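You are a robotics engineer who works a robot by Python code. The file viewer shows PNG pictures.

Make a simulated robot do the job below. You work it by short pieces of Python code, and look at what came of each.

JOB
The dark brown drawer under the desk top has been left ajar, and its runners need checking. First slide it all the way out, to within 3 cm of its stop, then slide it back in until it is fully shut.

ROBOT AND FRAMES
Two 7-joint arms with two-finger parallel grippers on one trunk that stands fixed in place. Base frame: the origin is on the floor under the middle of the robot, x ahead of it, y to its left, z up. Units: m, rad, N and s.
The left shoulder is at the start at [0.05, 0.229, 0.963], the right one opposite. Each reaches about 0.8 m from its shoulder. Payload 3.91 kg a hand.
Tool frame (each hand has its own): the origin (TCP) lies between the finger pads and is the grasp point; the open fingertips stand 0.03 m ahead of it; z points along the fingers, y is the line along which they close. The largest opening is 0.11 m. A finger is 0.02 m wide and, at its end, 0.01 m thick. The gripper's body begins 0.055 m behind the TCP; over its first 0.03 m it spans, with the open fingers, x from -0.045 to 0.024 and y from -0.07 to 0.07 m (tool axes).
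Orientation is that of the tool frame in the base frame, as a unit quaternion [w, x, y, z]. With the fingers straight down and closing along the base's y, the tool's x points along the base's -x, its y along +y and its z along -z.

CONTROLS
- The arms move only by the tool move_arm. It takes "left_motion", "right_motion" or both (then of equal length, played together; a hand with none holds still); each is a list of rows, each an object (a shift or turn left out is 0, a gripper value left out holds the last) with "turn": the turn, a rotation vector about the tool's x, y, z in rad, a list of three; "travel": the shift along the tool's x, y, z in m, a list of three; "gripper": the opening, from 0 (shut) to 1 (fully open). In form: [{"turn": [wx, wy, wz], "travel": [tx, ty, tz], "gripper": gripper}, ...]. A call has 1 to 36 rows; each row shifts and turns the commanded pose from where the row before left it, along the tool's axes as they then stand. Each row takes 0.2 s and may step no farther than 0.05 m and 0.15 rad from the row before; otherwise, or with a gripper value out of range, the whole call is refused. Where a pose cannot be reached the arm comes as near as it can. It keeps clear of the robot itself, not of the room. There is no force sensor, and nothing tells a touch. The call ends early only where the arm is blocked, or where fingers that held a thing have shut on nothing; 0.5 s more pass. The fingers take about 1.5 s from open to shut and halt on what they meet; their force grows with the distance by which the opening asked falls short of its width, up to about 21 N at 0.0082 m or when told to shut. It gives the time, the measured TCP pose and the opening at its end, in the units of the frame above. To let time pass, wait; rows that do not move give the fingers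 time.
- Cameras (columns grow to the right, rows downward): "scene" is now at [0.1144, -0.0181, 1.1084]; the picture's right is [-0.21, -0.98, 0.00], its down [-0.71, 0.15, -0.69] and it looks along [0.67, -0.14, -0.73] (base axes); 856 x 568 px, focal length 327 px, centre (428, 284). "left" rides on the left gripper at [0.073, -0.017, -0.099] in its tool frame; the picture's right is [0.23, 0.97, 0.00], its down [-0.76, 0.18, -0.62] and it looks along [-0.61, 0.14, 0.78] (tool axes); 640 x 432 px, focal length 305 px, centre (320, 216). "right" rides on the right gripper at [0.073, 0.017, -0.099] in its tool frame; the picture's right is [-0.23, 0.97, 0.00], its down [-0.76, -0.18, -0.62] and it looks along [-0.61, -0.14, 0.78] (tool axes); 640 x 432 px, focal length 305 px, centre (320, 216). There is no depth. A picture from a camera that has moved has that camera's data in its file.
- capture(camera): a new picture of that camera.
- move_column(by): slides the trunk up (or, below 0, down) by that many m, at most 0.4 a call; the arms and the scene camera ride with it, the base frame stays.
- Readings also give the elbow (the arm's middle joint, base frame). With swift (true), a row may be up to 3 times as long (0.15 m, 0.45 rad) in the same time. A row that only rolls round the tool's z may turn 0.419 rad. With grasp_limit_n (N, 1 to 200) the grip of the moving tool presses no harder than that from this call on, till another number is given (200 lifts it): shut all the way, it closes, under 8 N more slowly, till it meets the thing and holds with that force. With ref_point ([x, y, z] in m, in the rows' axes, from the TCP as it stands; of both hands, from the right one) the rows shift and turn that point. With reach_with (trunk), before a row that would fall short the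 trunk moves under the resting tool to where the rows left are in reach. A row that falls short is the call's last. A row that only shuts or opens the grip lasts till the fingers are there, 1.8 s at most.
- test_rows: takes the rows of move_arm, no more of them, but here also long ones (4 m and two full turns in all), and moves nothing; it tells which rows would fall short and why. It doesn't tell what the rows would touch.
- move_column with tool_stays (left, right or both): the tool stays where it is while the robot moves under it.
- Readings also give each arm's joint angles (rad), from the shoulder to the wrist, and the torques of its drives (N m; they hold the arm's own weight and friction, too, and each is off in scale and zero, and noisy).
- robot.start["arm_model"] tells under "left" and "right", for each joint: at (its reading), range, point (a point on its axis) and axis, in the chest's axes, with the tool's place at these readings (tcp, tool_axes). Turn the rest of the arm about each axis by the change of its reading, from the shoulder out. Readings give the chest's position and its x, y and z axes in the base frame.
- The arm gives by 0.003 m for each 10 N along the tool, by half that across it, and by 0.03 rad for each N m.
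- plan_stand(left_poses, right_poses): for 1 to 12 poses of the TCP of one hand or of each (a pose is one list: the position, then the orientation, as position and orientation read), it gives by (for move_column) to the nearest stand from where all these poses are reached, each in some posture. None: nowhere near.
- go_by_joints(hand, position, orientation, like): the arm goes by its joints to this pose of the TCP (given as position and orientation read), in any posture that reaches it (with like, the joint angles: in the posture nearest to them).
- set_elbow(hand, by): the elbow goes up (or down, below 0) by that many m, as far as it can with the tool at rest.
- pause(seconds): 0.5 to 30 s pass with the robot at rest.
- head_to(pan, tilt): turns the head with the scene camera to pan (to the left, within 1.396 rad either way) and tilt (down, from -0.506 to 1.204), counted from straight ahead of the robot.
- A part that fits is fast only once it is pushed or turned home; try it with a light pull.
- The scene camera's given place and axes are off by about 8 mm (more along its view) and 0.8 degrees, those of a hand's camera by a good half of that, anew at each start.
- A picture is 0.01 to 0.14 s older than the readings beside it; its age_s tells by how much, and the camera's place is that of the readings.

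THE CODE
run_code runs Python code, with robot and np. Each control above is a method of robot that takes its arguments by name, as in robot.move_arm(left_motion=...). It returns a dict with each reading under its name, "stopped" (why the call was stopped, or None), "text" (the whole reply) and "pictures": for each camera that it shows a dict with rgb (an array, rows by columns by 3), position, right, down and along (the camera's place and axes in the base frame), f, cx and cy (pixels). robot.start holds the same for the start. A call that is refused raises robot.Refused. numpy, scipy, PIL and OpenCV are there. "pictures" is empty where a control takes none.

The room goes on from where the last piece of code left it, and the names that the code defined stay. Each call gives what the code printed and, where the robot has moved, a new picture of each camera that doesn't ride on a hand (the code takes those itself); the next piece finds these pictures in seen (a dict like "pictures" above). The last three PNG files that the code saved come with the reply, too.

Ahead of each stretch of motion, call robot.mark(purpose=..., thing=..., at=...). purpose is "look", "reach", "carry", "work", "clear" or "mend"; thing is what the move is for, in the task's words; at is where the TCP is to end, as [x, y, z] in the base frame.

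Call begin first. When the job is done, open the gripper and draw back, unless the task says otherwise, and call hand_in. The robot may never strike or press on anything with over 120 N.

Request:
begin()

```text
The code runs in /workdir/runs/start0.
time_s: 0.0
left_position: [0.4794, -0.0258, 0.9361]
left_orientation: [0.0, 0.0, 1.0, 0.0]
left_gripper_width: 0.11
left_joint angles: [1.759, 0.063, -1.295, 1.204, -1.492, 1.902, -1.96]
left_joint torques: [16.54, -0.07, 5.78, -0.82, -0.11, 0.16, 0.47]
left_elbow: [0.3523, 0.2281, 1.0286]
right_position: [0.3235, -0.3913, 0.928]
right_orientation: [0.0, 0.001, 1.0, 0.001]
right_gripper_width: 0.1099
right_joint angles: [0.086, 1.855, 0.272, 2.039, 1.991, -1.749, 0.534]
right_joint torques: [8.54, 8.07, 3.63, -1.56, 0.17, -0.06, -0.16]
right_elbow: [0.0606, -0.5235, 1.0542]
trunk travel left (down, up): [-0.183, 0.32]
chest position: [0.0007, -0.0001, 0.9645]
chest axes: [[1.0, 0.0002, 0.0], [-0.0002, 1.0, 0.0], [0.0, 0.0, 1.0]]
head pan, tilt: [-0.209, 0.815]
at 0 s; pictures: scene
```

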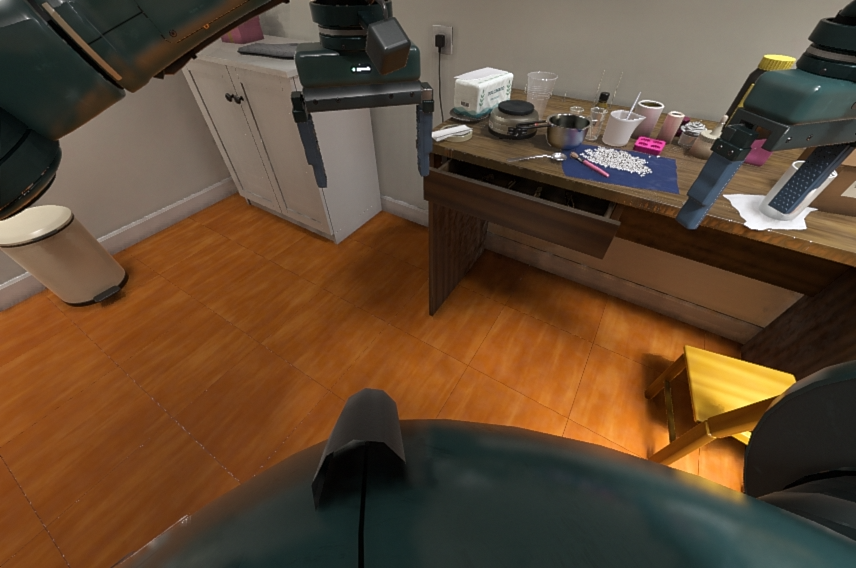

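```python
from PIL import Image
import json
print(robot.start.keys())
print(robot.start['arm_model'])
P={}
for c in ['scene','left','right']:
    r=robot.capture(camera=c)
    p=r['pictures'][c]; P[c]=p
    print(c,{k:v for k,v in p.items() if k!='rgb'})
Image.fromarray(P['scene']['rgb']).crop((400,100,700,330)).resize((1500,1150),Image.LANCZOS).save('a.png')
Image.fromarray(P['left']['rgb']).save('b.png')
Image.fromarray(P['right']['rgb']).save('c.png')
```

```text
dict_keys(['stopped', 'text', 'time_s', 'left_position', 'left_orientation', 'left_gripper_width', 'left_joint angles', 'left_joint torques', 'left_elbow', 'right_position', 'right_orientation', 'right_gripper_width', 'right_joint angles', 'right_joint torques', 'right_elbow', 'trunk travel left (down, up)', 'chest position', 'chest axes', 'head pan, tilt', 'pictures', 'arm_model'])
{'left': {'at': [1.75877, 0.06248, -1.29573, 1.2048, -1.49156, 1.90328, -1.95966], 'range': [[-1.15192, 2.96706], [-0.40143, 2.56563], [-2.56563, 2.56563], [0.03491, 2.51327], [-2.86234, 2.86234], [-2.00713, 2.00713], [-3.00197, 3.00197]], 'point': [[0.05, 0.1646, 0.0], [0.05, 0.229, 0.0], [0.1412, 0.2348, 0.0174], [0.3541, 0.2291, 0.0634], [0.4068, 0.1532, 0.0962], [0.48, -0.0252, 0.1628], [0.48, -0.0252, 0.1078]], 'axis': [[0.0, -1.0, 0.0], [-0.1869, 0.0, 0.9824], [-0.9805, -0.0624, -0.1866], [0.1966, -0.271, -0.9423], [-0.3587, 0.8746, -0.3264], [0.9252, 0.3794, 0.0], [0.0, 0.0, 1.0]], 'slides': [False, False, False, False, False, False, False], 'tcp': [0.4799, -0.0252, -0.0272], 'tool_axes': [[-1.0, -0.0004, 0.0], [-0.0004, 1.0, 0.0], [0.0, 0.0, -1.0]]}, 'right': {'at': [0.08517, 1.85494, 0.27314, 2.03837, 1.99212, -1.74917, 0.5332], 'range': [[-1.15192, 2.96706], [-0.40143, 2.56563], [-2.56563, 2.56563], [0.03491, 2.51327],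 [-2.86234, 2.86234], [-2.00713, 2.00713], [-3.00197, 3.00197]], 'point': [[0.05, -0.1646, 0.0], [0.05, -0.229, 0.0], [0.0478, -0.3183, 0.026], [0.0614, -0.5251, 0.0934], [0.1507, -0.4935, 0.1185], [0.3236, -0.3915, 0.1547], [0.3236, -0.3915, 0.0997]], 'axis': [[0.0, -1.0, 0.0], [-0.9964, 0.0, -0.0851], [-0.0239, -0.9599, 0.2793], [-0.3474, 0.27, 0.898], [0.8476, 0.5001, 0.1775], [0.5082, -0.8612, 0.0001], [0.0001, -0.0001, -1.0]], 'slides': [False, False, False, False, False, False, False], 'tcp': [0.3237, -0.3915, -0.0353], 'tool_axes': [[-1.0, 0.0001, -0.0001], [0.0001, 1.0, -0.0001], [0.0001, -0.0001, -1.0]]}}
scene {'position': array([ 0.1144, -0.0181,  1.1084]), 'right': array([-0.2084, -0.978 ,  0.    ]), 'down': array([-0.7124,  0.1518, -0.6852]), 'along': array([ 0.6702, -0.1428, -0.7284]), 'f': 327.3, 'cx': 428.0, 'cy': 284.0, 'age_s': 0.038}
left {'position': array([ 0.405 , -0.0426,  1.0344]), 'right': array([-2.281e-01,  9.736e-01,  2.000e-04]), 'down': array([0.7614, 0.1782, 0.6233]), 'along': array([ 0.6068,  0.1422, -0.782 ]), 'f': 305.2, 'cx': 320.0, 'cy': 216.0, 'age_s': 0.025}
right {'position': array([ 0.2501, -0.3734,  1.0275]), 'right': array([ 0.2291,  0.9734, -0.0015]), 'down': array([ 0.7615, -0.1782,  0.6232]), 'along': array([ 0.6064, -0.144 , -0.7821]), 'f': 305.2, 'cx': 320.0, 'cy': 216.0, 'age_s': 0.039}
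at 0 s; pictures: a.png, b.png, c.png
```

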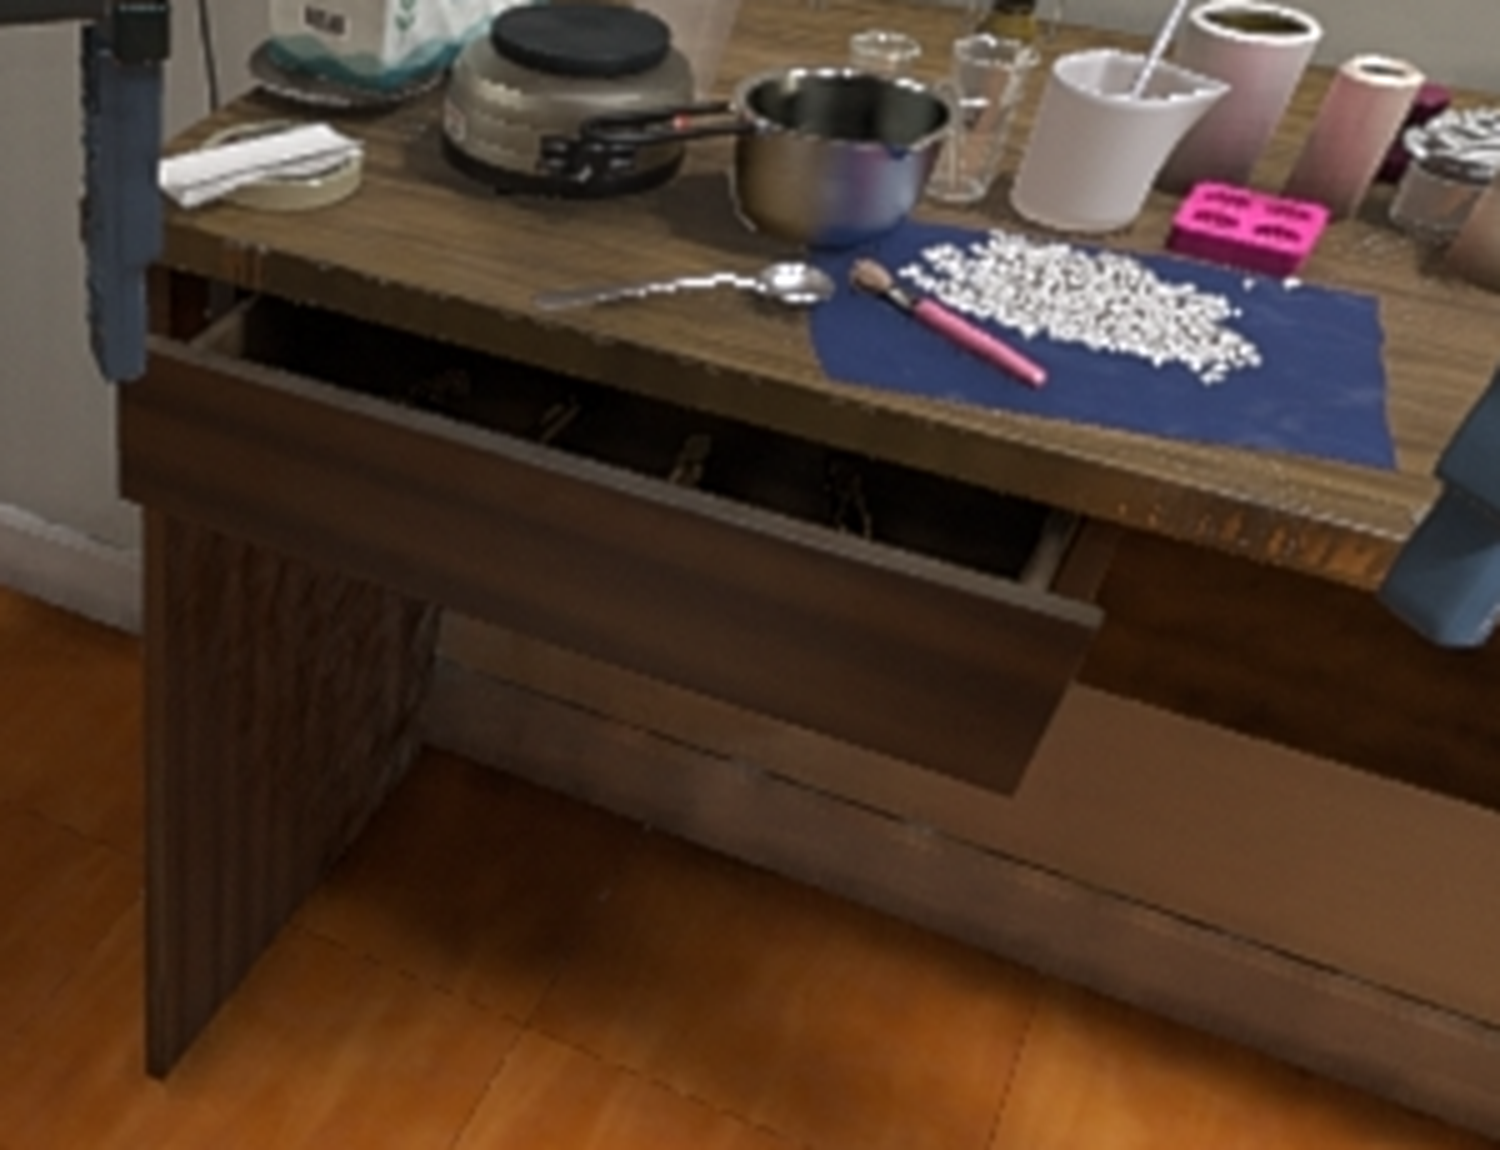

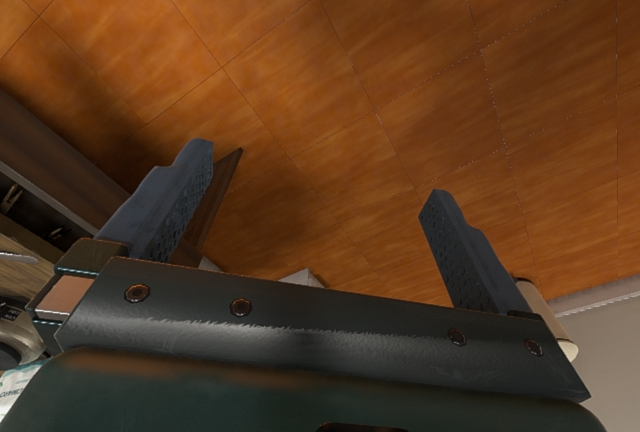

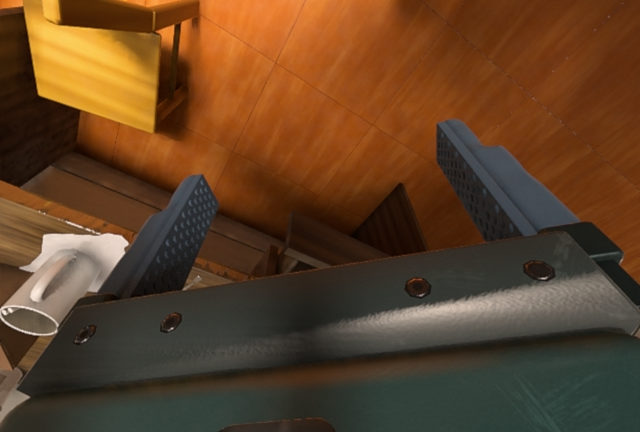

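```python
def crop(p,box,s,name,g=1.0):
    a=p['rgb'] if isinstance(p,dict) else p
    a=(255*(a/255.)**g).astype(np.uint8)
    im=Image.fromarray(a).crop(box); im=im.resize((im.width*s,im.height*s),Image.BICUBIC); im.save(name)
def ray(p,u,v):
    d=np.array(p['along'])+np.array(p['right'])*(u-p['cx'])/p['f']+np.array(p['down'])*(v-p['cy'])/p['f']
    return np.array(p['position']),d/np.linalg.norm(d)
def atz(p,u,v,z):
    o,d=ray(p,u,v); return o+d*(z-o[2])/d[2]
def tri(*obs):
    A=np.zeros((3,3));b=np.zeros(3)
    rs=[ray(*o) for o in obs]
    for o,d in rs:
        M=np.eye(3)-np.outer(d,d);A+=M;b+=M@o
    x=np.linalg.solve(A,b)
    return x,[round(float(np.linalg.norm(np.cross(x-o,d))),4) for o,d in rs]
def proj(p,x):
    d=np.array(x)-p['position']; z=d@p['along']
    return np.array([p['cx']+p['f']*(d@p['right'])/z,p['cy']+p['f']*(d@p['down'])/z])
np.set_printoptions(precision=4,suppress=True)
crop(P['right'],(220,160,440,300),6,'a.png',0.6)
crop(P['left'],(0,70,260,330),5,'b.png',0.6)
crop(P['scene'],(410,140,650,280),6,'c.png',0.6)
print(tri((P['scene'],431.5,315.5),(P['left'],241,148),(P['right'],401,183)))
print(atz(P['scene'],431.5,315.5,0),atz(P['scene'],485,249,0))
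```

```text
(array([ 0.9649, -0.2121, -0.012 ]), [0.0044, 0.0035, 0.0021])
[ 0.9508 -0.2116  0.    ] [ 1.3158 -0.5753  0.    ]
at 0 s; pictures: a.png, b.png, c.png
```

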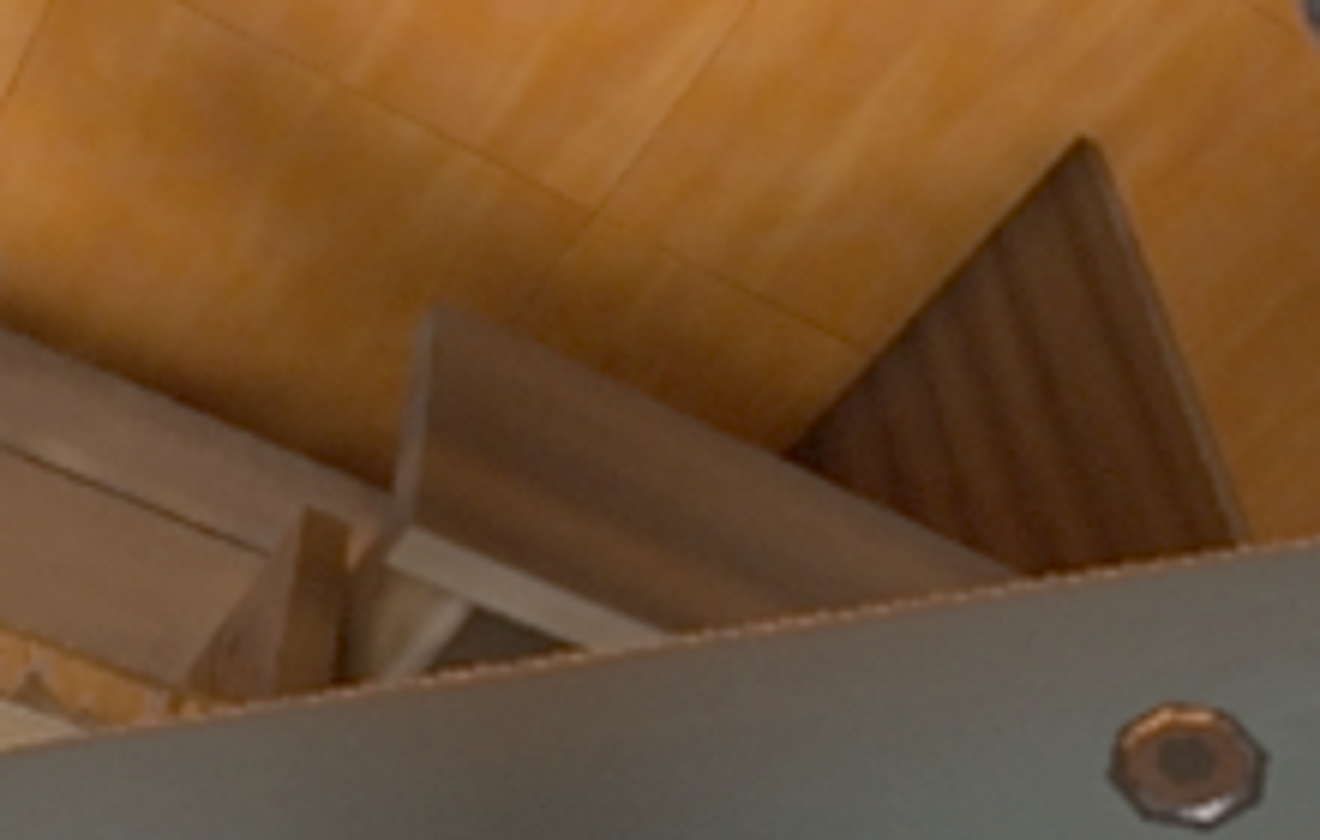

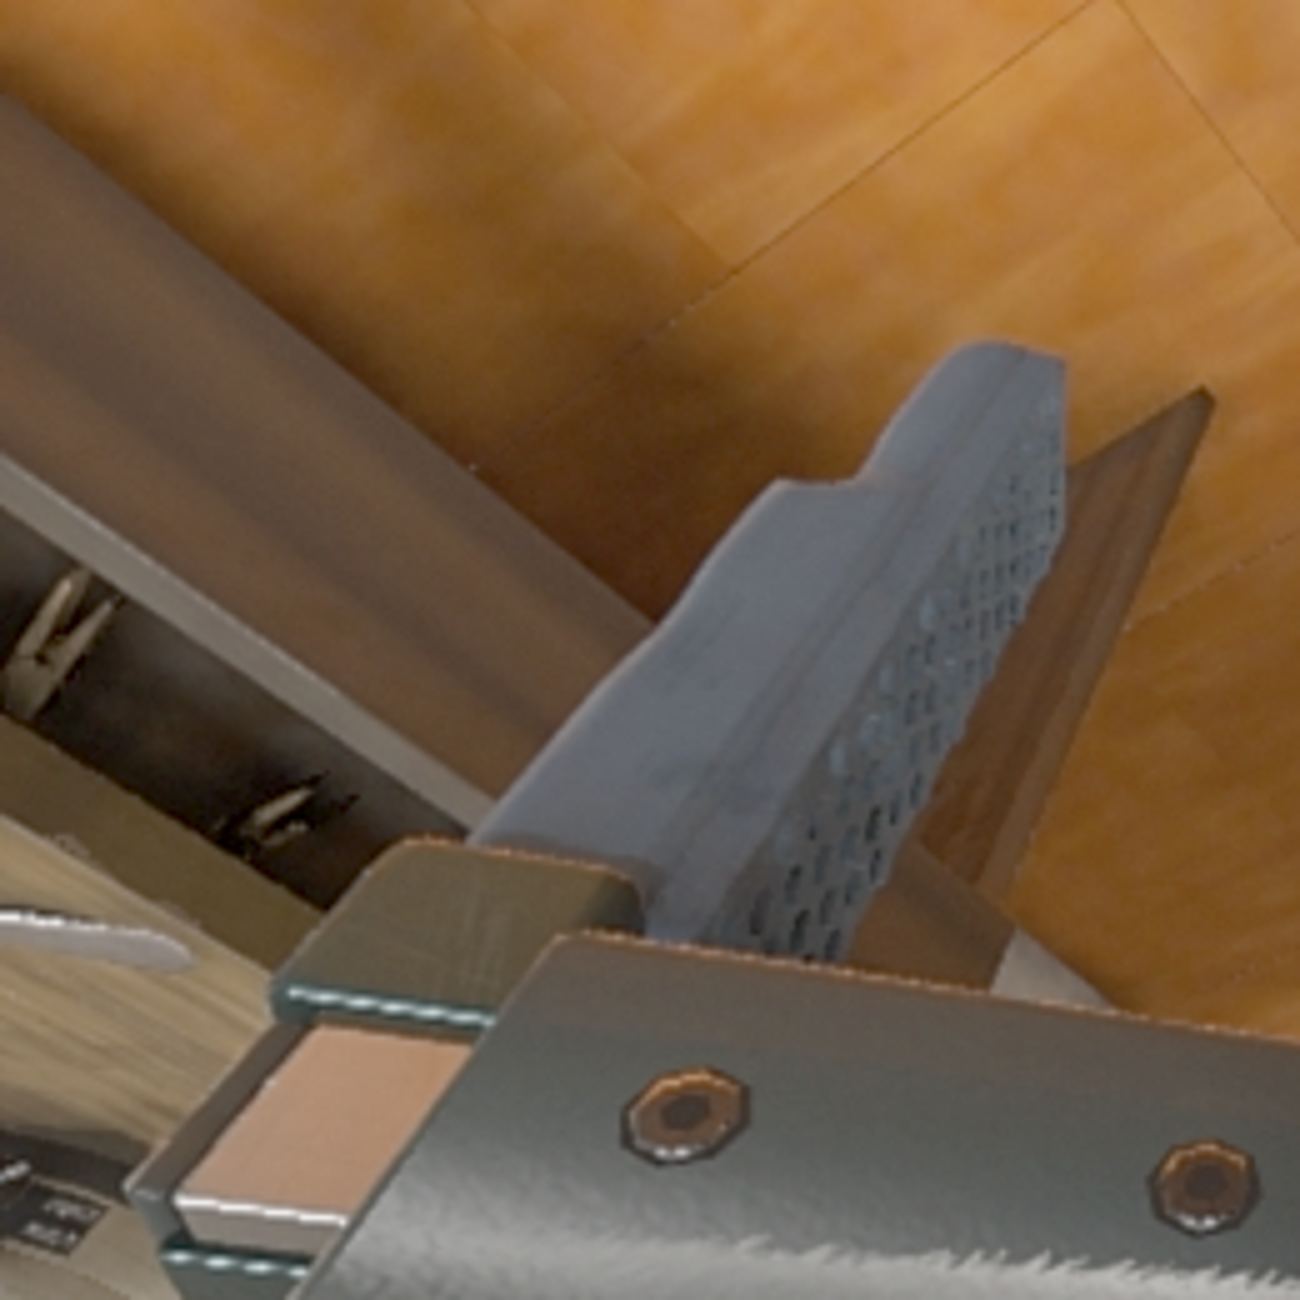

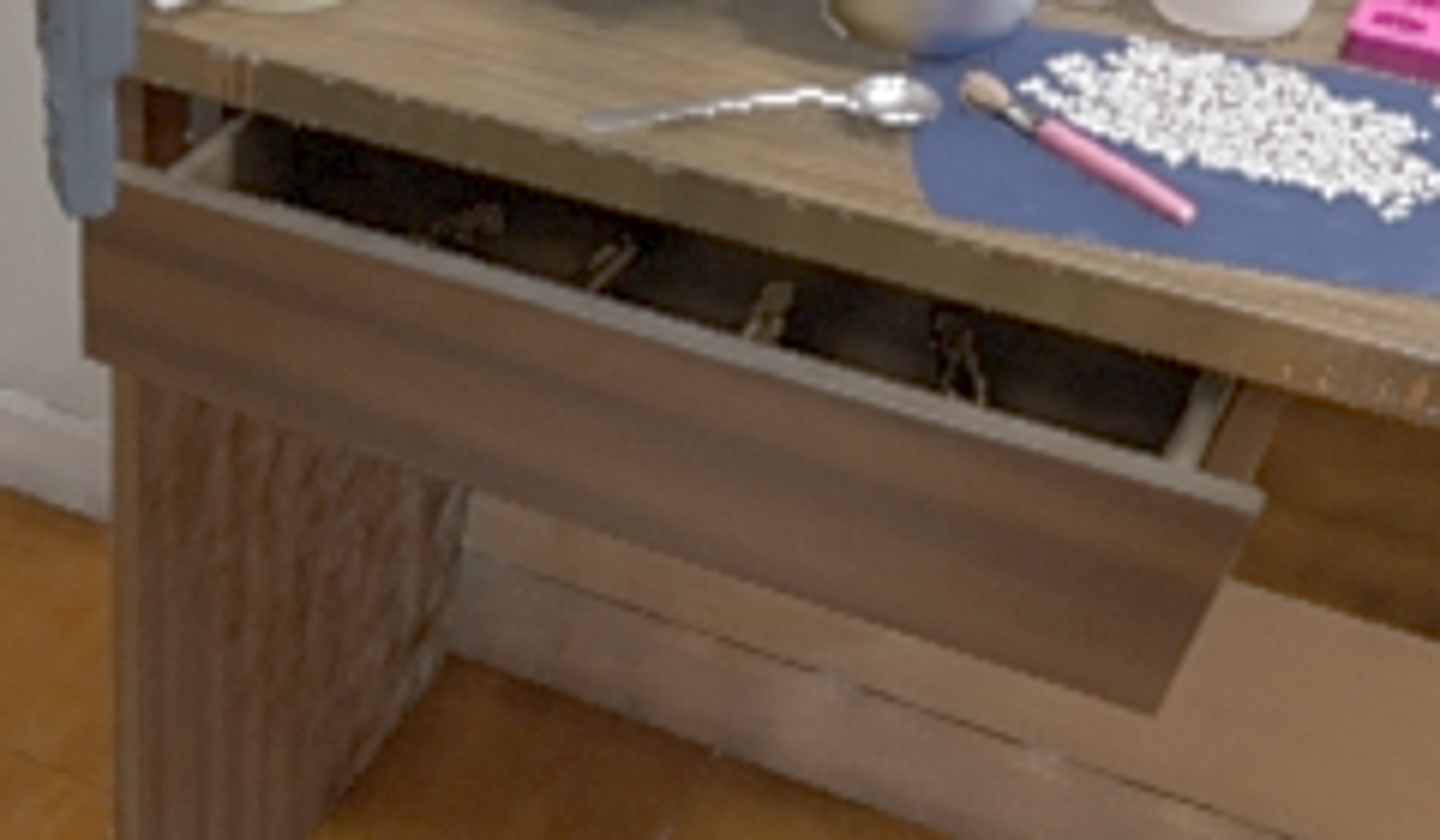

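```python
S,L,Rr=P['scene'],P['left'],P['right']
s=lambda X,Y:(S,410+X/6,140+Y/6)
r_=lambda X,Y:(Rr,220+X/6,160+Y/6)
l_=lambda X,Y:(L,X/5,70+Y/5)
print('top front R',tri(s(1258,514),r_(412,527)))
print('top rear R',tri(s(1265,493),r_(385,560)))
print('bot front R',tri(s(1155,715),r_(440,297)))
print('spoon end',tri(s(582,124),l_(195,958)))
for z in [0.70,0.71,0.72,0.73]:
    print(z)
    print(' front top',atz(*s(1258,514),z),atz(*s(118,182),z),atz(*l_(0,452),z),atz(*l_(495,803),z),atz(*r_(412,527),z),atz(*r_(668,635),z))
    print(' rear top',atz(*s(1265,493),z),atz(*s(125,163),z),atz(*l_(0,505),z),atz(*l_(465,835),z),atz(*r_(385,560),z),atz(*r_(590,648),z))
for z in [0.74,0.75,0.76,0.77]:
    print(z,' desk top edge',atz(*s(140,30),z),atz(*s(1440,360),z),atz(*l_(0,815),z),atz(*l_(270,975),z),atz(*r_(0,700),z))
```

```text
top front R (array([ 0.5344, -0.4841,  0.7258]), [0.0042, 0.0042])
top rear R (array([ 0.5444, -0.4939,  0.725 ]), [0.0044, 0.0044])
bot front R (array([ 0.5311, -0.4821,  0.6426]), [0.0042, 0.0042])
spoon end (array([ 0.803 , -0.3549,  0.7419]), [0.0024, 0.0024])
0.7
 front top [ 0.5692 -0.5183  0.7   ] [ 0.8776 -0.1851  0.7   ] [ 0.669  -0.3827  0.7   ] [ 0.7643 -0.289   0.7   ] [ 0.5526 -0.4933  0.7   ] [ 0.6059 -0.4393  0.7   ]
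 rear top [ 0.5794 -0.5279  0.7   ] [ 0.8933 -0.1915  0.7   ] [ 0.6857 -0.3888  0.7   ] [ 0.7799 -0.3003  0.7   ] [ 0.5623 -0.5034  0.7   ] [ 0.6062 -0.4605  0.7   ]
0.71
 front top [ 0.558  -0.5061  0.71  ] [ 0.8589 -0.181   0.71  ] [ 0.6611 -0.3725  0.71  ] [ 0.7536 -0.2816  0.71  ] [ 0.5434 -0.4897  0.71  ] [ 0.5951 -0.4373  0.71  ]
 rear top [ 0.568  -0.5154  0.71  ] [ 0.8742 -0.1873  0.71  ] [ 0.6773 -0.3784  0.71  ] [ 0.7687 -0.2926  0.71  ] [ 0.5527 -0.4994  0.71  ] [ 0.5953 -0.4578  0.71  ]
0.72
 front top [ 0.5469 -0.4938  0.72  ] [ 0.8403 -0.1769  0.72  ] [ 0.6532 -0.3624  0.72  ] [ 0.7428 -0.2742  0.72  ] [ 0.5342 -0.486   0.72  ] [ 0.5842 -0.4353  0.72  ]
 rear top [ 0.5567 -0.5029  0.72  ] [ 0.8551 -0.183   0.72  ] [ 0.6689 -0.3681  0.72  ] [ 0.7575 -0.2849  0.72  ] [ 0.5432 -0.4954  0.72  ] [ 0.5844 -0.4551  0.72  ]
0.73
 front top [ 0.5358 -0.4816  0.73  ] [ 0.8216 -0.1728  0.73  ] [ 0.6453 -0.3522  0.73  ] [ 0.7321 -0.2669  0.73  ] [ 0.5249 -0.4823  0.73  ] [ 0.5733 -0.4333  0.73  ]
 rear top [ 0.5453 -0.4905  0.73  ] [ 0.8361 -0.1788  0.73  ] [ 0.6605 -0.3577  0.73  ] [ 0.7463 -0.2772  0.73  ] [ 0.5337 -0.4915  0.73  ] [ 0.5736 -0.4525  0.73  ]
0.74  desk top edge [ 0.9308 -0.2061  0.74  ] [ 0.5889 -0.5816  0.74  ] [ 0.7549 -0.3847  0.74  ] [ 0.8055 -0.3351  0.74  ] [ 0.5485 -0.5912  0.74  ]
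0.75  desk top edge [ 0.9087 -0.201   0.75  ] [ 0.576  -0.5663  0.75  ] [ 0.743  -0.3731  0.75  ] [ 0.7919 -0.3252  0.75  ] [ 0.5381 -0.5837  0.75  ]
0.76  desk top edge [ 0.8865 -0.1959  0.76  ] [ 0.5631 -0.551   0.76  ] [ 0.7311 -0.3615  0.76  ] [ 0.7783 -0.3152  0.76  ] [ 0.5278 -0.5761  0.76  ]
0.77  desk top edge [ 0.8643 -0.1908  0.77  ] [ 0.5503 -0.5357  0.77  ] [ 0.7192 -0.3499  0.77  ] [ 0.7647 -0.3053  0.77  ] [ 0.5174 -0.5685  0.77  ]
at 0 s; pictures: none, as the robot has not moved
```

```python
from scipy.spatial.transform import Rotation as Ro, Slerp
def q2R(q): return Ro.from_quat([q[1],q[2],q[3],q[0]])
def R2q(R):
    q=R.as_quat(); return [q[3],q[0],q[1],q[2]]
def setframe(a):
    global N,T,Z
    N=np.array([np.cos(a),np.sin(a),0]);T=np.array([-np.sin(a),np.cos(a),0]);Z=np.array([0,0,1.])
setframe(np.radians(-45))
def W(n,t,z): return n*N+t*T+z*Z
def D(x): return np.array([x@N,x@T,x[2]])
def Rdown(): return Ro.from_matrix(np.c_[-T,-N,-Z])
def rows_from(p0,R0,poses):
    rows=[]
    for p,R,g in poses:
        row={'travel':R0.inv().apply(p-p0).tolist(),'turn':(R0.inv()*R).as_rotvec().tolist()}
        if g is not None: row['gripper']=float(g)
        rows.append(row);p0,R0=p,R
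    return rows
def ease(k): 
    u=np.arange(1,k+1)/k; return u*u*(3-2*u)
def line(p0,R0,p1,R1,k,g=None,e=True):
    sl=Slerp([0,1],Ro.concatenate([R0,R1]))
    us=ease(k) if e else np.arange(1,k+1)/k
    return [(p0+(p1-p0)*u,sl(min(u,1)),g) for u in us]
p0=np.array(robot.start['right_position']);R0=q2R(robot.start['right_orientation'])
print(D(p0), 'mug',D(atz(S,780,212,0.75)))
for t in [0.10,0.12,0.14,0.17]:
    h=W(0.73,t,0.81);gp=W(0.738,t,0.72);o=W(0.36,t,0.72)
    poses=line(p0,R0,h,Rdown(),12,0.36)+line(h,Rdown(),gp,Rdown(),4)+line(gp,Rdown(),o,Rdown(),10,e=False)
    print(t,robot.test_rows(right_motion=rows_from(p0,R0,poses))['text'])
```

```text
[ 0.5054 -0.0479  0.928 ] mug [ 0.8969 -0.2062  0.75  ]
0.1 right hand would fall short: row 14, 15, 16 (row 14: joint 1, 2 at its end (1 is at the shoulder); short by 0.027 m and 0.0 rad; another posture of the arm reaches the last pose; with reach_with the robot looks for a place from which the rows are in reach)
0.12 right hand would fall short: row 12, 13, 14, 15, 16 (row 12: joint 1, 2 at its end (1 is at the shoulder); short by 0.008 m and 0.017 rad; another posture of the arm reaches the last pose; with reach_with the robot looks for a place from which the rows are in reach)
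0.14 right hand would fall short: row 11, 12, 13, 14, 15, 16 (row 11: joint 1, 2 at its end (1 is at the shoulder); short by 0.014 m and 0.035 rad; another posture of the arm reaches the last pose; with reach_with the robot looks for a place from which the rows are in reach)
0.17 right hand would fall short: row 10, 11, 12, 14, 15, 16 (row 10: joint 1, 2 at its end (1 is at the shoulder); short by 0.016 m and 0.035 rad; another posture of the arm reaches the last pose; with reach_with the robot looks for a place from which the rows are in reach)
at 0 s; pictures: scene
```

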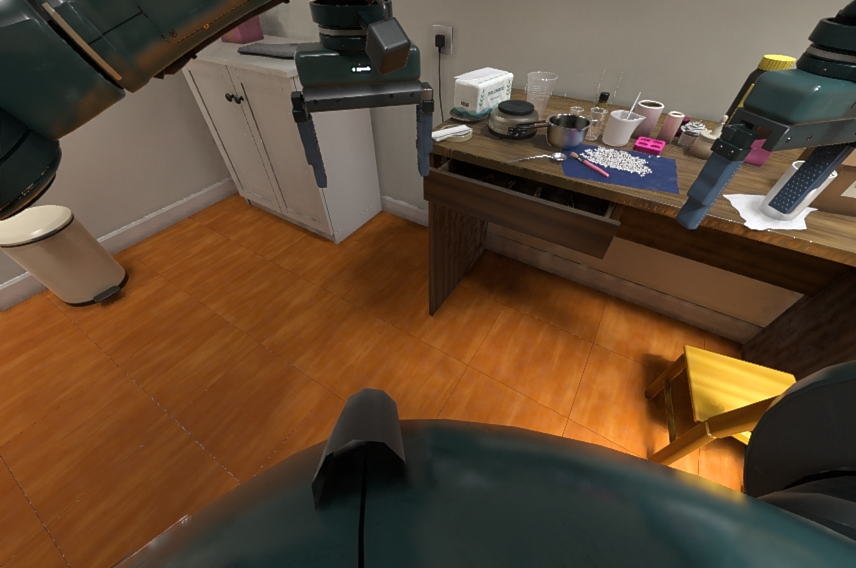

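```python
from scipy.optimize import least_squares
M=robot.start['arm_model']['right']
at=np.array(M['at']);rng=np.array(M['range']);pts=np.array(M['point']);axs=np.array(M['axis']);axs/=np.linalg.norm(axs,axis=1)[:,None]
chest=np.array(robot.start['chest position'])
def fk(q,ch=None):
    ch=chest if ch is None else ch
    Rm=np.eye(3);tt=np.zeros(3);PP=[];AA=[]
    for i in range(7):
        PP.append(Rm@pts[i]+tt+ch);AA.append(Rm@axs[i])
        Ri=Ro.from_rotvec(axs[i]*(q[i]-at[i])).as_matrix()
        tt=tt+Rm@(pts[i]-Ri@pts[i]);Rm=Rm@Ri
    return Rm@np.array(M['tcp'])+tt+ch,Ro.from_matrix(Rm@np.array(M['tool_axes']).T),np.array(PP),np.array(AA)
def ik(p,R,q0,ez=None,ch=None):
    def f(q):
        x,Rq,PP,_=fk(q,ch)
        r=[*(x-p),*(0.3*(R.inv()*Rq).as_rotvec()),*(0.0005*(q-q0))]
        if ez is not None:r.append(0.05*(PP[3][2]-ez))
        return r
    o=least_squares(f,np.clip(q0,rng[:,0]+.02,rng[:,1]-.02),bounds=(rng[:,0]+.01,rng[:,1]-.01))
    return o.x,np.linalg.norm(o.fun[:6])
qs=np.array(robot.start['right_joint angles'])
print(fk(qs)[0],np.linalg.norm(pts[3]-pts[1]),np.linalg.norm(pts[5]-pts[3]))
for t in [0.11,0.13,0.15]:
  for n,z in [(0.72,0.81),(0.738,0.72),(0.40,0.72)]:
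    for ez in [0.88,0.95,1.0]:
        q,e=ik(W(n,t,z),Rdown(),np.array([1.3,0.6,1.2,0.6,1.6,-1.5,0.5]),ez)
        print(t,n,z,ez,q.round(2),round(e,4),fk(q)[2][3])
```

```text
[ 0.3244 -0.3917  0.9291] 0.3106907304700287 0.30059189942511755
0.11 0.72 0.81 0.88 [ 1.23  0.54 -0.35  0.83  0.57 -2.   -0.92] 0.0 [ 0.311  -0.3821  0.8912]
0.11 0.72 0.81 0.95 [ 1.47  0.74 -1.16  0.83  1.28 -1.77 -0.74] 0.0 [ 0.2909 -0.4254  0.9475]
0.11 0.72 0.81 1.0 [ 1.72  0.76 -1.77  0.83  1.71 -1.57 -0.73] 0.0 [ 0.2863 -0.4292  0.996 ]
0.11 0.738 0.72 0.88 [ 1.18  0.55 -0.54  0.63  0.71 -1.72 -0.95] 0.0 [ 0.307  -0.3824  0.879 ]
0.11 0.738 0.72 0.95 [ 1.5   0.68 -1.66  0.63  1.65 -1.45 -0.84] 0.0 [ 0.3031 -0.4092  0.9452]
0.11 0.738 0.72 1.0 [ 1.73  0.59 -2.44  0.63  2.31 -1.25 -0.92] 0.0 [ 0.3149 -0.3905  0.9904]
0.11 0.4 0.72 0.88 [ 1.08  0.96 -1.2   2.19  1.32 -1.69  0.38] 0.0 [ 0.225  -0.4716  0.8786]
0.11 0.4 0.72 0.95 [ 1.49  0.99 -1.68  2.19  1.43 -1.45  0.43] 0.0 [ 0.2376 -0.4768  0.9479]
0.11 0.4 0.72 1.0 [ 1.78  0.94 -2.01  2.19  1.52 -1.28  0.44] 0.0 [ 0.2457 -0.4687  0.9977]
0.13 0.72 0.81 0.88 [ 1.25  0.41 -0.14  0.75  0.28 -2.   -1.01] 0.0 [ 0.3283 -0.349   0.8933]
0.13 0.72 0.81 0.95 [ 1.47  0.67 -1.12  0.75  1.23 -1.77 -0.76] 0.0 [ 0.3052 -0.4064  0.9474]
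0.13 0.72 0.81 1.0 [ 1.71  0.69 -1.77  0.75  1.73 -1.57 -0.74] 0.0 [ 0.3005 -0.4112  0.9956]
0.13 0.738 0.72 0.88 [ 1.21  0.4  -0.19  0.51  0.32 -1.73 -1.05] 0.0 [ 0.3263 -0.3465  0.8821]
0.13 0.738 0.72 0.95 [ 1.5   0.59 -1.68  0.51  1.67 -1.45 -0.87] 0.0 [ 0.3184 -0.3855  0.944 ]
0.13 0.738 0.72 1.0 [ 1.7   0.49 -2.56  0.51  2.47 -1.27 -0.97] 0.0001 [ 0.3292 -0.3655  0.983 ]
0.13 0.4 0.72 0.88 [ 1.12  0.89 -1.24  2.13  1.32 -1.69  0.39] 0.0 [ 0.2416 -0.4587  0.8787]
0.13 0.4 0.72 0.95 [ 1.5   0.92 -1.68  2.13  1.45 -1.45  0.43] 0.0 [ 0.2539 -0.4636  0.9481]
0.13 0.4 0.72 1.0 [ 1.77  0.87 -1.99  2.13  1.53 -1.28  0.45] 0.0 [ 0.2613 -0.4551  0.9979]
0.15 0.72 0.81 0.88 [ 1.3   0.31  0.02  0.64  0.06 -1.96 -1.06] 0.0002 [ 0.3409 -0.3233  0.9058]
0.15 0.72 0.81 0.95 [ 1.47  0.58 -1.04  0.64  1.13 -1.78 -0.79] 0.0 [ 0.3199 -0.3833  0.9473]
0.15 0.72 0.81 1.0 [ 1.7   0.61 -1.78  0.64  1.74 -1.58 -0.76] 0.0 [ 0.3149 -0.3898  0.995 ]
0.15 0.738 0.72 0.88 [ 1.31  0.32  0.    0.32  0.08 -1.64 -1.09] 0.0004 [ 0.3407 -0.3253  0.9081]
0.15 0.738 0.72 0.95 [ 1.48  0.46 -1.6   0.3   1.62 -1.47 -0.94] 0.0 [ 0.3362 -0.3489  0.9383]
0.15 0.738 0.72 1.0 [ 1.45  0.31 -0.02  0.04  0.05 -1.51 -1.1 ] 0.0014 [ 0.3462 -0.3239  0.9498]
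0.15 0.4 0.72 0.88 [ 1.15  0.83 -1.26  2.07  1.32 -1.69  0.39] 0.0 [ 0.2569 -0.4451  0.8787]
0.15 0.4 0.72 0.95 [ 1.51  0.85 -1.68  2.07  1.46 -1.45  0.44] 0.0 [ 0.2688 -0.4498  0.9482]
0.15 0.4 0.72 1.0 [ 1.75  0.81 -1.97  2.07  1.55 -1.27  0.45] 0.0 [ 0.2755 -0.441   0.998 ]
at 0 s; pictures: none, as the robot has not moved
```

```python
for (n,t,z,ez) in [(0.72,0.125,0.82,0.93),(0.72,0.125,0.82,0.97),(0.70,0.125,0.83,0.95)]:
    q1,e=ik(W(n,t,z),Rdown(),np.array([1.47,0.7,-1.16,0.8,1.28,-1.77,-0.74]),ez)
    print(n,t,z,q1.round(2))
    for u in np.linspace(0,1,11):
        x,Rq,PP,_=fk(qs+(q1-qs)*u)
        print('  ',round(u,1),D(x),'toolz',D(Rq.apply([0,0,1])),'elbow',D(PP[3]))
print('mug base',D(atz(S,780,212,0.75)), 'mug rim', tri((S,813,168),(Rr,28,320)), D(tri((S,813,168),(Rr,28,320))[0]))
print('side wall',D(atz(*r_(475,605),0.705)),D(atz(*r_(450,597),0.705)),D(atz(*s(1165,455),0.72)))
```

```text
0.72 0.125 0.82 [ 1.39  0.63 -0.83  0.76  0.99 -1.87 -0.8 ]
   0.0 [ 0.5064 -0.0476  0.9291] toolz [ 0.0011 -0.0006 -1.    ] elbow [ 0.4152 -0.3275  1.0579]
   0.1 [ 0.5521 -0.0611  0.9253] toolz [ 0.0126  0.1109 -0.9938] elbow [ 0.4195 -0.3366  1.0206]
   0.2 [ 0.5928 -0.0721  0.9111] toolz [ 0.0149  0.1962 -0.9804] elbow [ 0.427  -0.335   0.9837]
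   0.3 [ 0.6277 -0.0755  0.8886] toolz [ 0.0054  0.2561 -0.9666] elbow [ 0.4376 -0.3232  0.9497]
   0.4 [ 0.6565 -0.0683  0.8615] toolz [-0.0152  0.2912 -0.9565] elbow [ 0.4504 -0.3019  0.921 ]
   0.5 [ 0.6791 -0.0497  0.8343] toolz [-0.0427  0.3016 -0.9525] elbow [ 0.4642 -0.2722  0.8996]
   0.6 [ 0.6957 -0.0211  0.8114] toolz [-0.0704  0.2867 -0.9554] elbow [ 0.4779 -0.236   0.8869]
   0.7 [0.7069 0.0143 0.7964] toolz [-0.089   0.2465 -0.9651] elbow [ 0.4898 -0.1951  0.8838]
   0.8 [0.7139 0.0529 0.7918] toolz [-0.0887  0.1825 -0.9792] elbow [ 0.4985 -0.1515  0.8905]
   0.9 [0.7179 0.0909 0.7993] toolz [-0.0608  0.0984 -0.9933] elbow [ 0.5025 -0.1074  0.9066]
   1.0 [0.72  0.125 0.82 ] toolz [ 0.  0. -1.] elbow [ 0.5005 -0.0647  0.931 ]
0.72 0.125 0.82 [ 1.57  0.7  -1.36  0.76  1.42 -1.72 -0.74]
   0.0 [ 0.5064 -0.0476  0.9291] toolz [ 0.0011 -0.0006 -1.    ] elbow [ 0.4152 -0.3275  1.0579]
   0.1 [ 0.5456 -0.0601  0.917 ] toolz [-0.0395  0.1141 -0.9927] elbow [ 0.4185 -0.3372  1.022 ]
   0.2 [ 0.5799 -0.0666  0.895 ] toolz [-0.0804  0.2079 -0.9748] elbow [ 0.4258 -0.3361  0.9865]
   0.3 [ 0.6087 -0.0633  0.8664] toolz [-0.1228  0.276  -0.9533] elbow [ 0.4368 -0.3245  0.9544]
   0.4 [ 0.6319 -0.0488  0.8355] toolz [-0.165   0.3149 -0.9347] elbow [ 0.4504 -0.3034  0.9283]
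   0.5 [ 0.6498 -0.0241  0.8072] toolz [-0.2018  0.3232 -0.9245] elbow [ 0.4656 -0.2742  0.9103]
   0.6 [0.6638 0.0074 0.7854] toolz [-0.2251  0.3013 -0.9266] elbow [ 0.4805 -0.2389  0.9021]
   0.7 [0.6758 0.0418 0.7733] toolz [-0.2248  0.2521 -0.9412] elbow [ 0.4936 -0.1998  0.9042]
   0.8 [0.6881 0.0749 0.7734] toolz [-0.1911  0.1806 -0.9648] elbow [ 0.5031 -0.159   0.9168]
   0.9 [0.7026 0.1034 0.7881] toolz [-0.1166  0.0941 -0.9887] elbow [ 0.5074 -0.1189  0.9391]
   1.0 [0.72  0.125 0.82 ] toolz [-0. -0. -1.] elbow [ 0.5053 -0.0815  0.9695]
0.7 0.125 0.83 [ 1.48  0.74 -1.13  0.92  1.28 -1.83 -0.66]
   0.0 [ 0.5064 -0.0476  0.9291] toolz [ 0.0011 -0.0006 -1.    ] elbow [ 0.4152 -0.3275  1.0579]
   0.1 [ 0.5438 -0.0603  0.9201] toolz [-0.018   0.0988 -0.9949] elbow [ 0.4184 -0.3369  1.0234]
   0.2 [ 0.5767 -0.068   0.9026] toolz [-0.0418  0.1792 -0.9829] elbow [ 0.4252 -0.3365  0.9892]
   0.3 [ 0.6047 -0.067   0.879 ] toolz [-0.0706  0.2378 -0.9687] elbow [ 0.4353 -0.3264  0.9578]
   0.4 [ 0.6279 -0.0558  0.8531] toolz [-0.1027  0.2728 -0.9566] elbow [ 0.448  -0.3075  0.9315]
   0.5 [ 0.6464 -0.0346  0.8287] toolz [-0.1334  0.2827 -0.9499] elbow [ 0.4621 -0.2809  0.9122]
   0.6 [ 0.6607 -0.0056  0.8094] toolz [-0.1557  0.267  -0.951 ] elbow [ 0.4765 -0.2482  0.9014]
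   0.7 [0.672  0.0281 0.7981] toolz [-0.161   0.2269 -0.9605] elbow [ 0.4896 -0.2113  0.8998]
   0.8 [0.6814 0.0631 0.7967] toolz [-0.1409  0.1656 -0.9761] elbow [ 0.4999 -0.172   0.9078]
   0.9 [0.6904 0.0963 0.8068] toolz [-0.0882  0.0879 -0.9922] elbow [ 0.5059 -0.1324  0.9249]
   1.0 [0.7   0.125 0.83 ] toolz [-0. -0. -1.] elbow [ 0.5066 -0.0943  0.95  ]
mug base [ 0.8969 -0.2062  0.75  ] mug rim (array([ 0.4723, -0.7475,  0.8427]), [0.0089, 0.0089]) [ 0.8625 -0.1946  0.8427]
side wall [0.7511 0.0667 0.705 ] [0.7519 0.0599 0.705 ] [0.7536 0.0707 0.72  ]
at 0 s; pictures: none, as the robot has not moved
```

```python
h=W(0.715,0.125,0.825)
q1,e=ik(h,Rdown(),np.array([1.39,0.63,-0.83,0.76,0.99,-1.87,-0.8]),0.94)
robot.mark(purpose='reach',thing='dark brown drawer',at=W(0.738,0.125,0.72).tolist())
r=robot.go_by_joints(hand='right',position=h.tolist(),orientation=R2q(Rdown()),like=q1.tolist())
print(r['text'])
H1=robot.capture(camera='right')['pictures']['right']
L1=robot.capture(camera='left')['pictures']['left']
S1=robot.capture(camera='scene')['pictures']['scene']
rH1=r
crop(H1,(0,0,640,432),2,'a.png',0.7)
crop(S1,(480,100,680,280),6,'b.png',0.7)
```

```text
time_s: 3.0
left_position: [0.4793, -0.0258, 0.9361]
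left_orientation: [0.0, 0.0, 1.0, 0.0]
left_gripper_width: 0.11
left_joint angles: [1.759, 0.063, -1.297, 1.206, -1.492, 1.902, -1.96]
left_joint torques: [16.63, -0.09, 5.78, -0.68, -0.07, 0.12, 0.44]
left_elbow: [0.3523, 0.2281, 1.0286]
right_position: [0.5936, -0.4178, 0.8236]
right_orientation: [0.001, -0.384, 0.923, -0.002]
right_gripper_width: 0.1099
right_joint angles: [1.426, 0.665, -0.946, 0.799, 1.098, -1.857, -0.763]
right_joint torques: [22.51, 2.21, 2.64, 3.27, 0.11, 0.05, -0.12]
right_elbow: [0.3019, -0.4062, 0.9368]
trunk travel left (down, up): [-0.183, 0.32]
chest position: [0.0007, -0.0002, 0.9647]
chest axes: [[1.0, 0.0, 0.0001], [0.0, 1.0, 0.0001], [-0.0001, -0.0001, 1.0]]
head pan, tilt: [-0.209, 0.815]
at 3 s; pictures: scene, a.png, b.png
```

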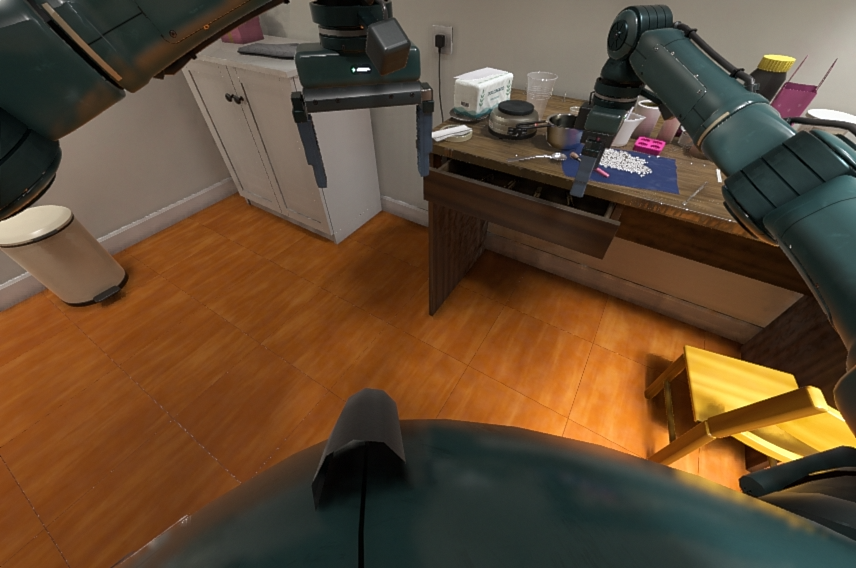

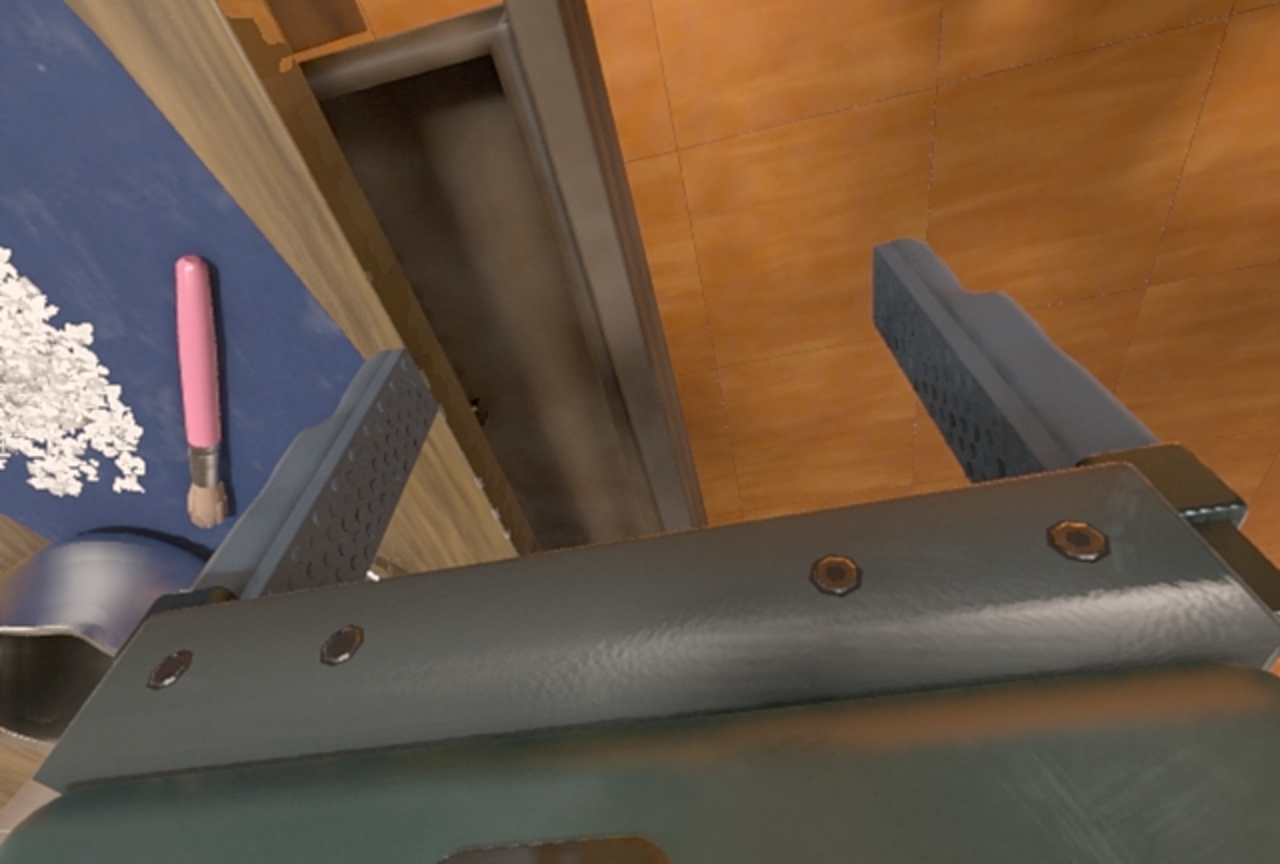

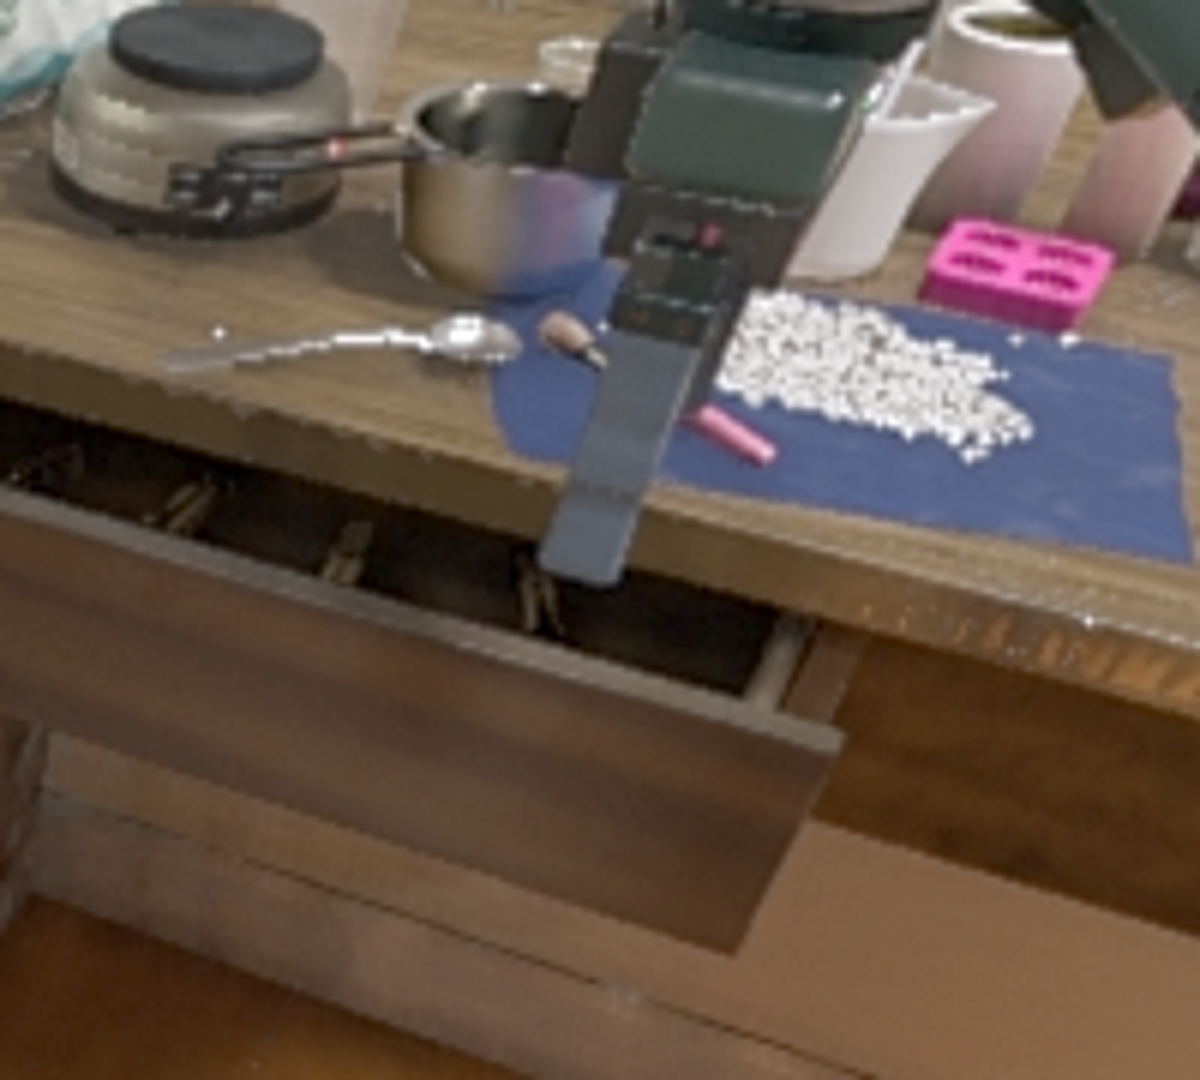

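```python
crop(H1,(100,0,380,290),5,'a.png',0.55)
crop(Rr,(0,150,240,350),6,'b.png',0.7)
crop(S,(640,150,856,290),6,'c.png',0.7)
h_=lambda X,Y:(H1,X/2,Y/2)
print(D(H1['position']))
for z in [0.70,0.71,0.72,0.73]:
    print(z,'front',D(atz(*h_(557,0),z)),D(atz(*h_(692,525),z)),'rear',D(atz(*h_(507,0),z)),D(atz(*h_(667,530),z)),'inner',D(atz(*h_(492,55),z-0.01)))
for z in [0.74,0.75,0.76]:
    print(z,'desk',D(atz(*h_(216,0),z)),D(atz(*h_(520,555),z)))
x,e=tri(h_(191,256),s(1195,215));print('brush end',D(x),e)
pc=np.array(rH1['right_position']);Rc=q2R(rH1['right_orientation'])
for y in [-.055,.055]:
    print([2*proj(H1,pc+Rc.apply([x,y,0.03])) for x in [-.01,.01]])
print([(proj(S1,pc+Rc.apply([x,.065,0.03]))-[480,100])*6 for x in [-.01,.01]])
```

```text
[0.6975 0.0511 0.9242]
0.7 front [0.7254 0.0578 0.7   ] [0.7255 0.2932 0.7   ] rear [0.74   0.0544 0.7   ] [0.7393 0.2941 0.7   ] inner [0.752  0.0674 0.69  ]
0.71 front [0.7241 0.0575 0.71  ] [0.7242 0.2824 0.71  ] rear [0.7381 0.0543 0.71  ] [0.7374 0.2832 0.71  ] inner [0.7497 0.0667 0.7   ]
0.72 front [0.7229 0.0572 0.72  ] [0.723  0.2716 0.72  ] rear [0.7362 0.0541 0.72  ] [0.7356 0.2724 0.72  ] inner [0.7473 0.066  0.71  ]
0.73 front [0.7216 0.0569 0.73  ] [0.7217 0.2608 0.73  ] rear [0.7343 0.054  0.73  ] [0.7337 0.2616 0.73  ] inner [0.745  0.0653 0.72  ]
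0.74 desk [0.8025 0.0377 0.74  ] [0.8011 0.2523 0.74  ]
0.75 desk [0.7968 0.0384 0.75  ] [0.7955 0.2414 0.75  ]
0.76 desk [0.7911 0.0391 0.76  ] [0.7899 0.2305 0.76  ]
brush end [0.8359 0.0921 0.7616] [0.0034, 0.0034]
[array([445.9367, 413.2812]), array([411.9243, 350.0823])]
[array([869.0158, 329.8842]), array([869.021 , 251.9824])]
[array([533.8841, 590.1181]), array([603.2096, 610.73  ])]
at 3 s; pictures: a.png, b.png, c.png
```

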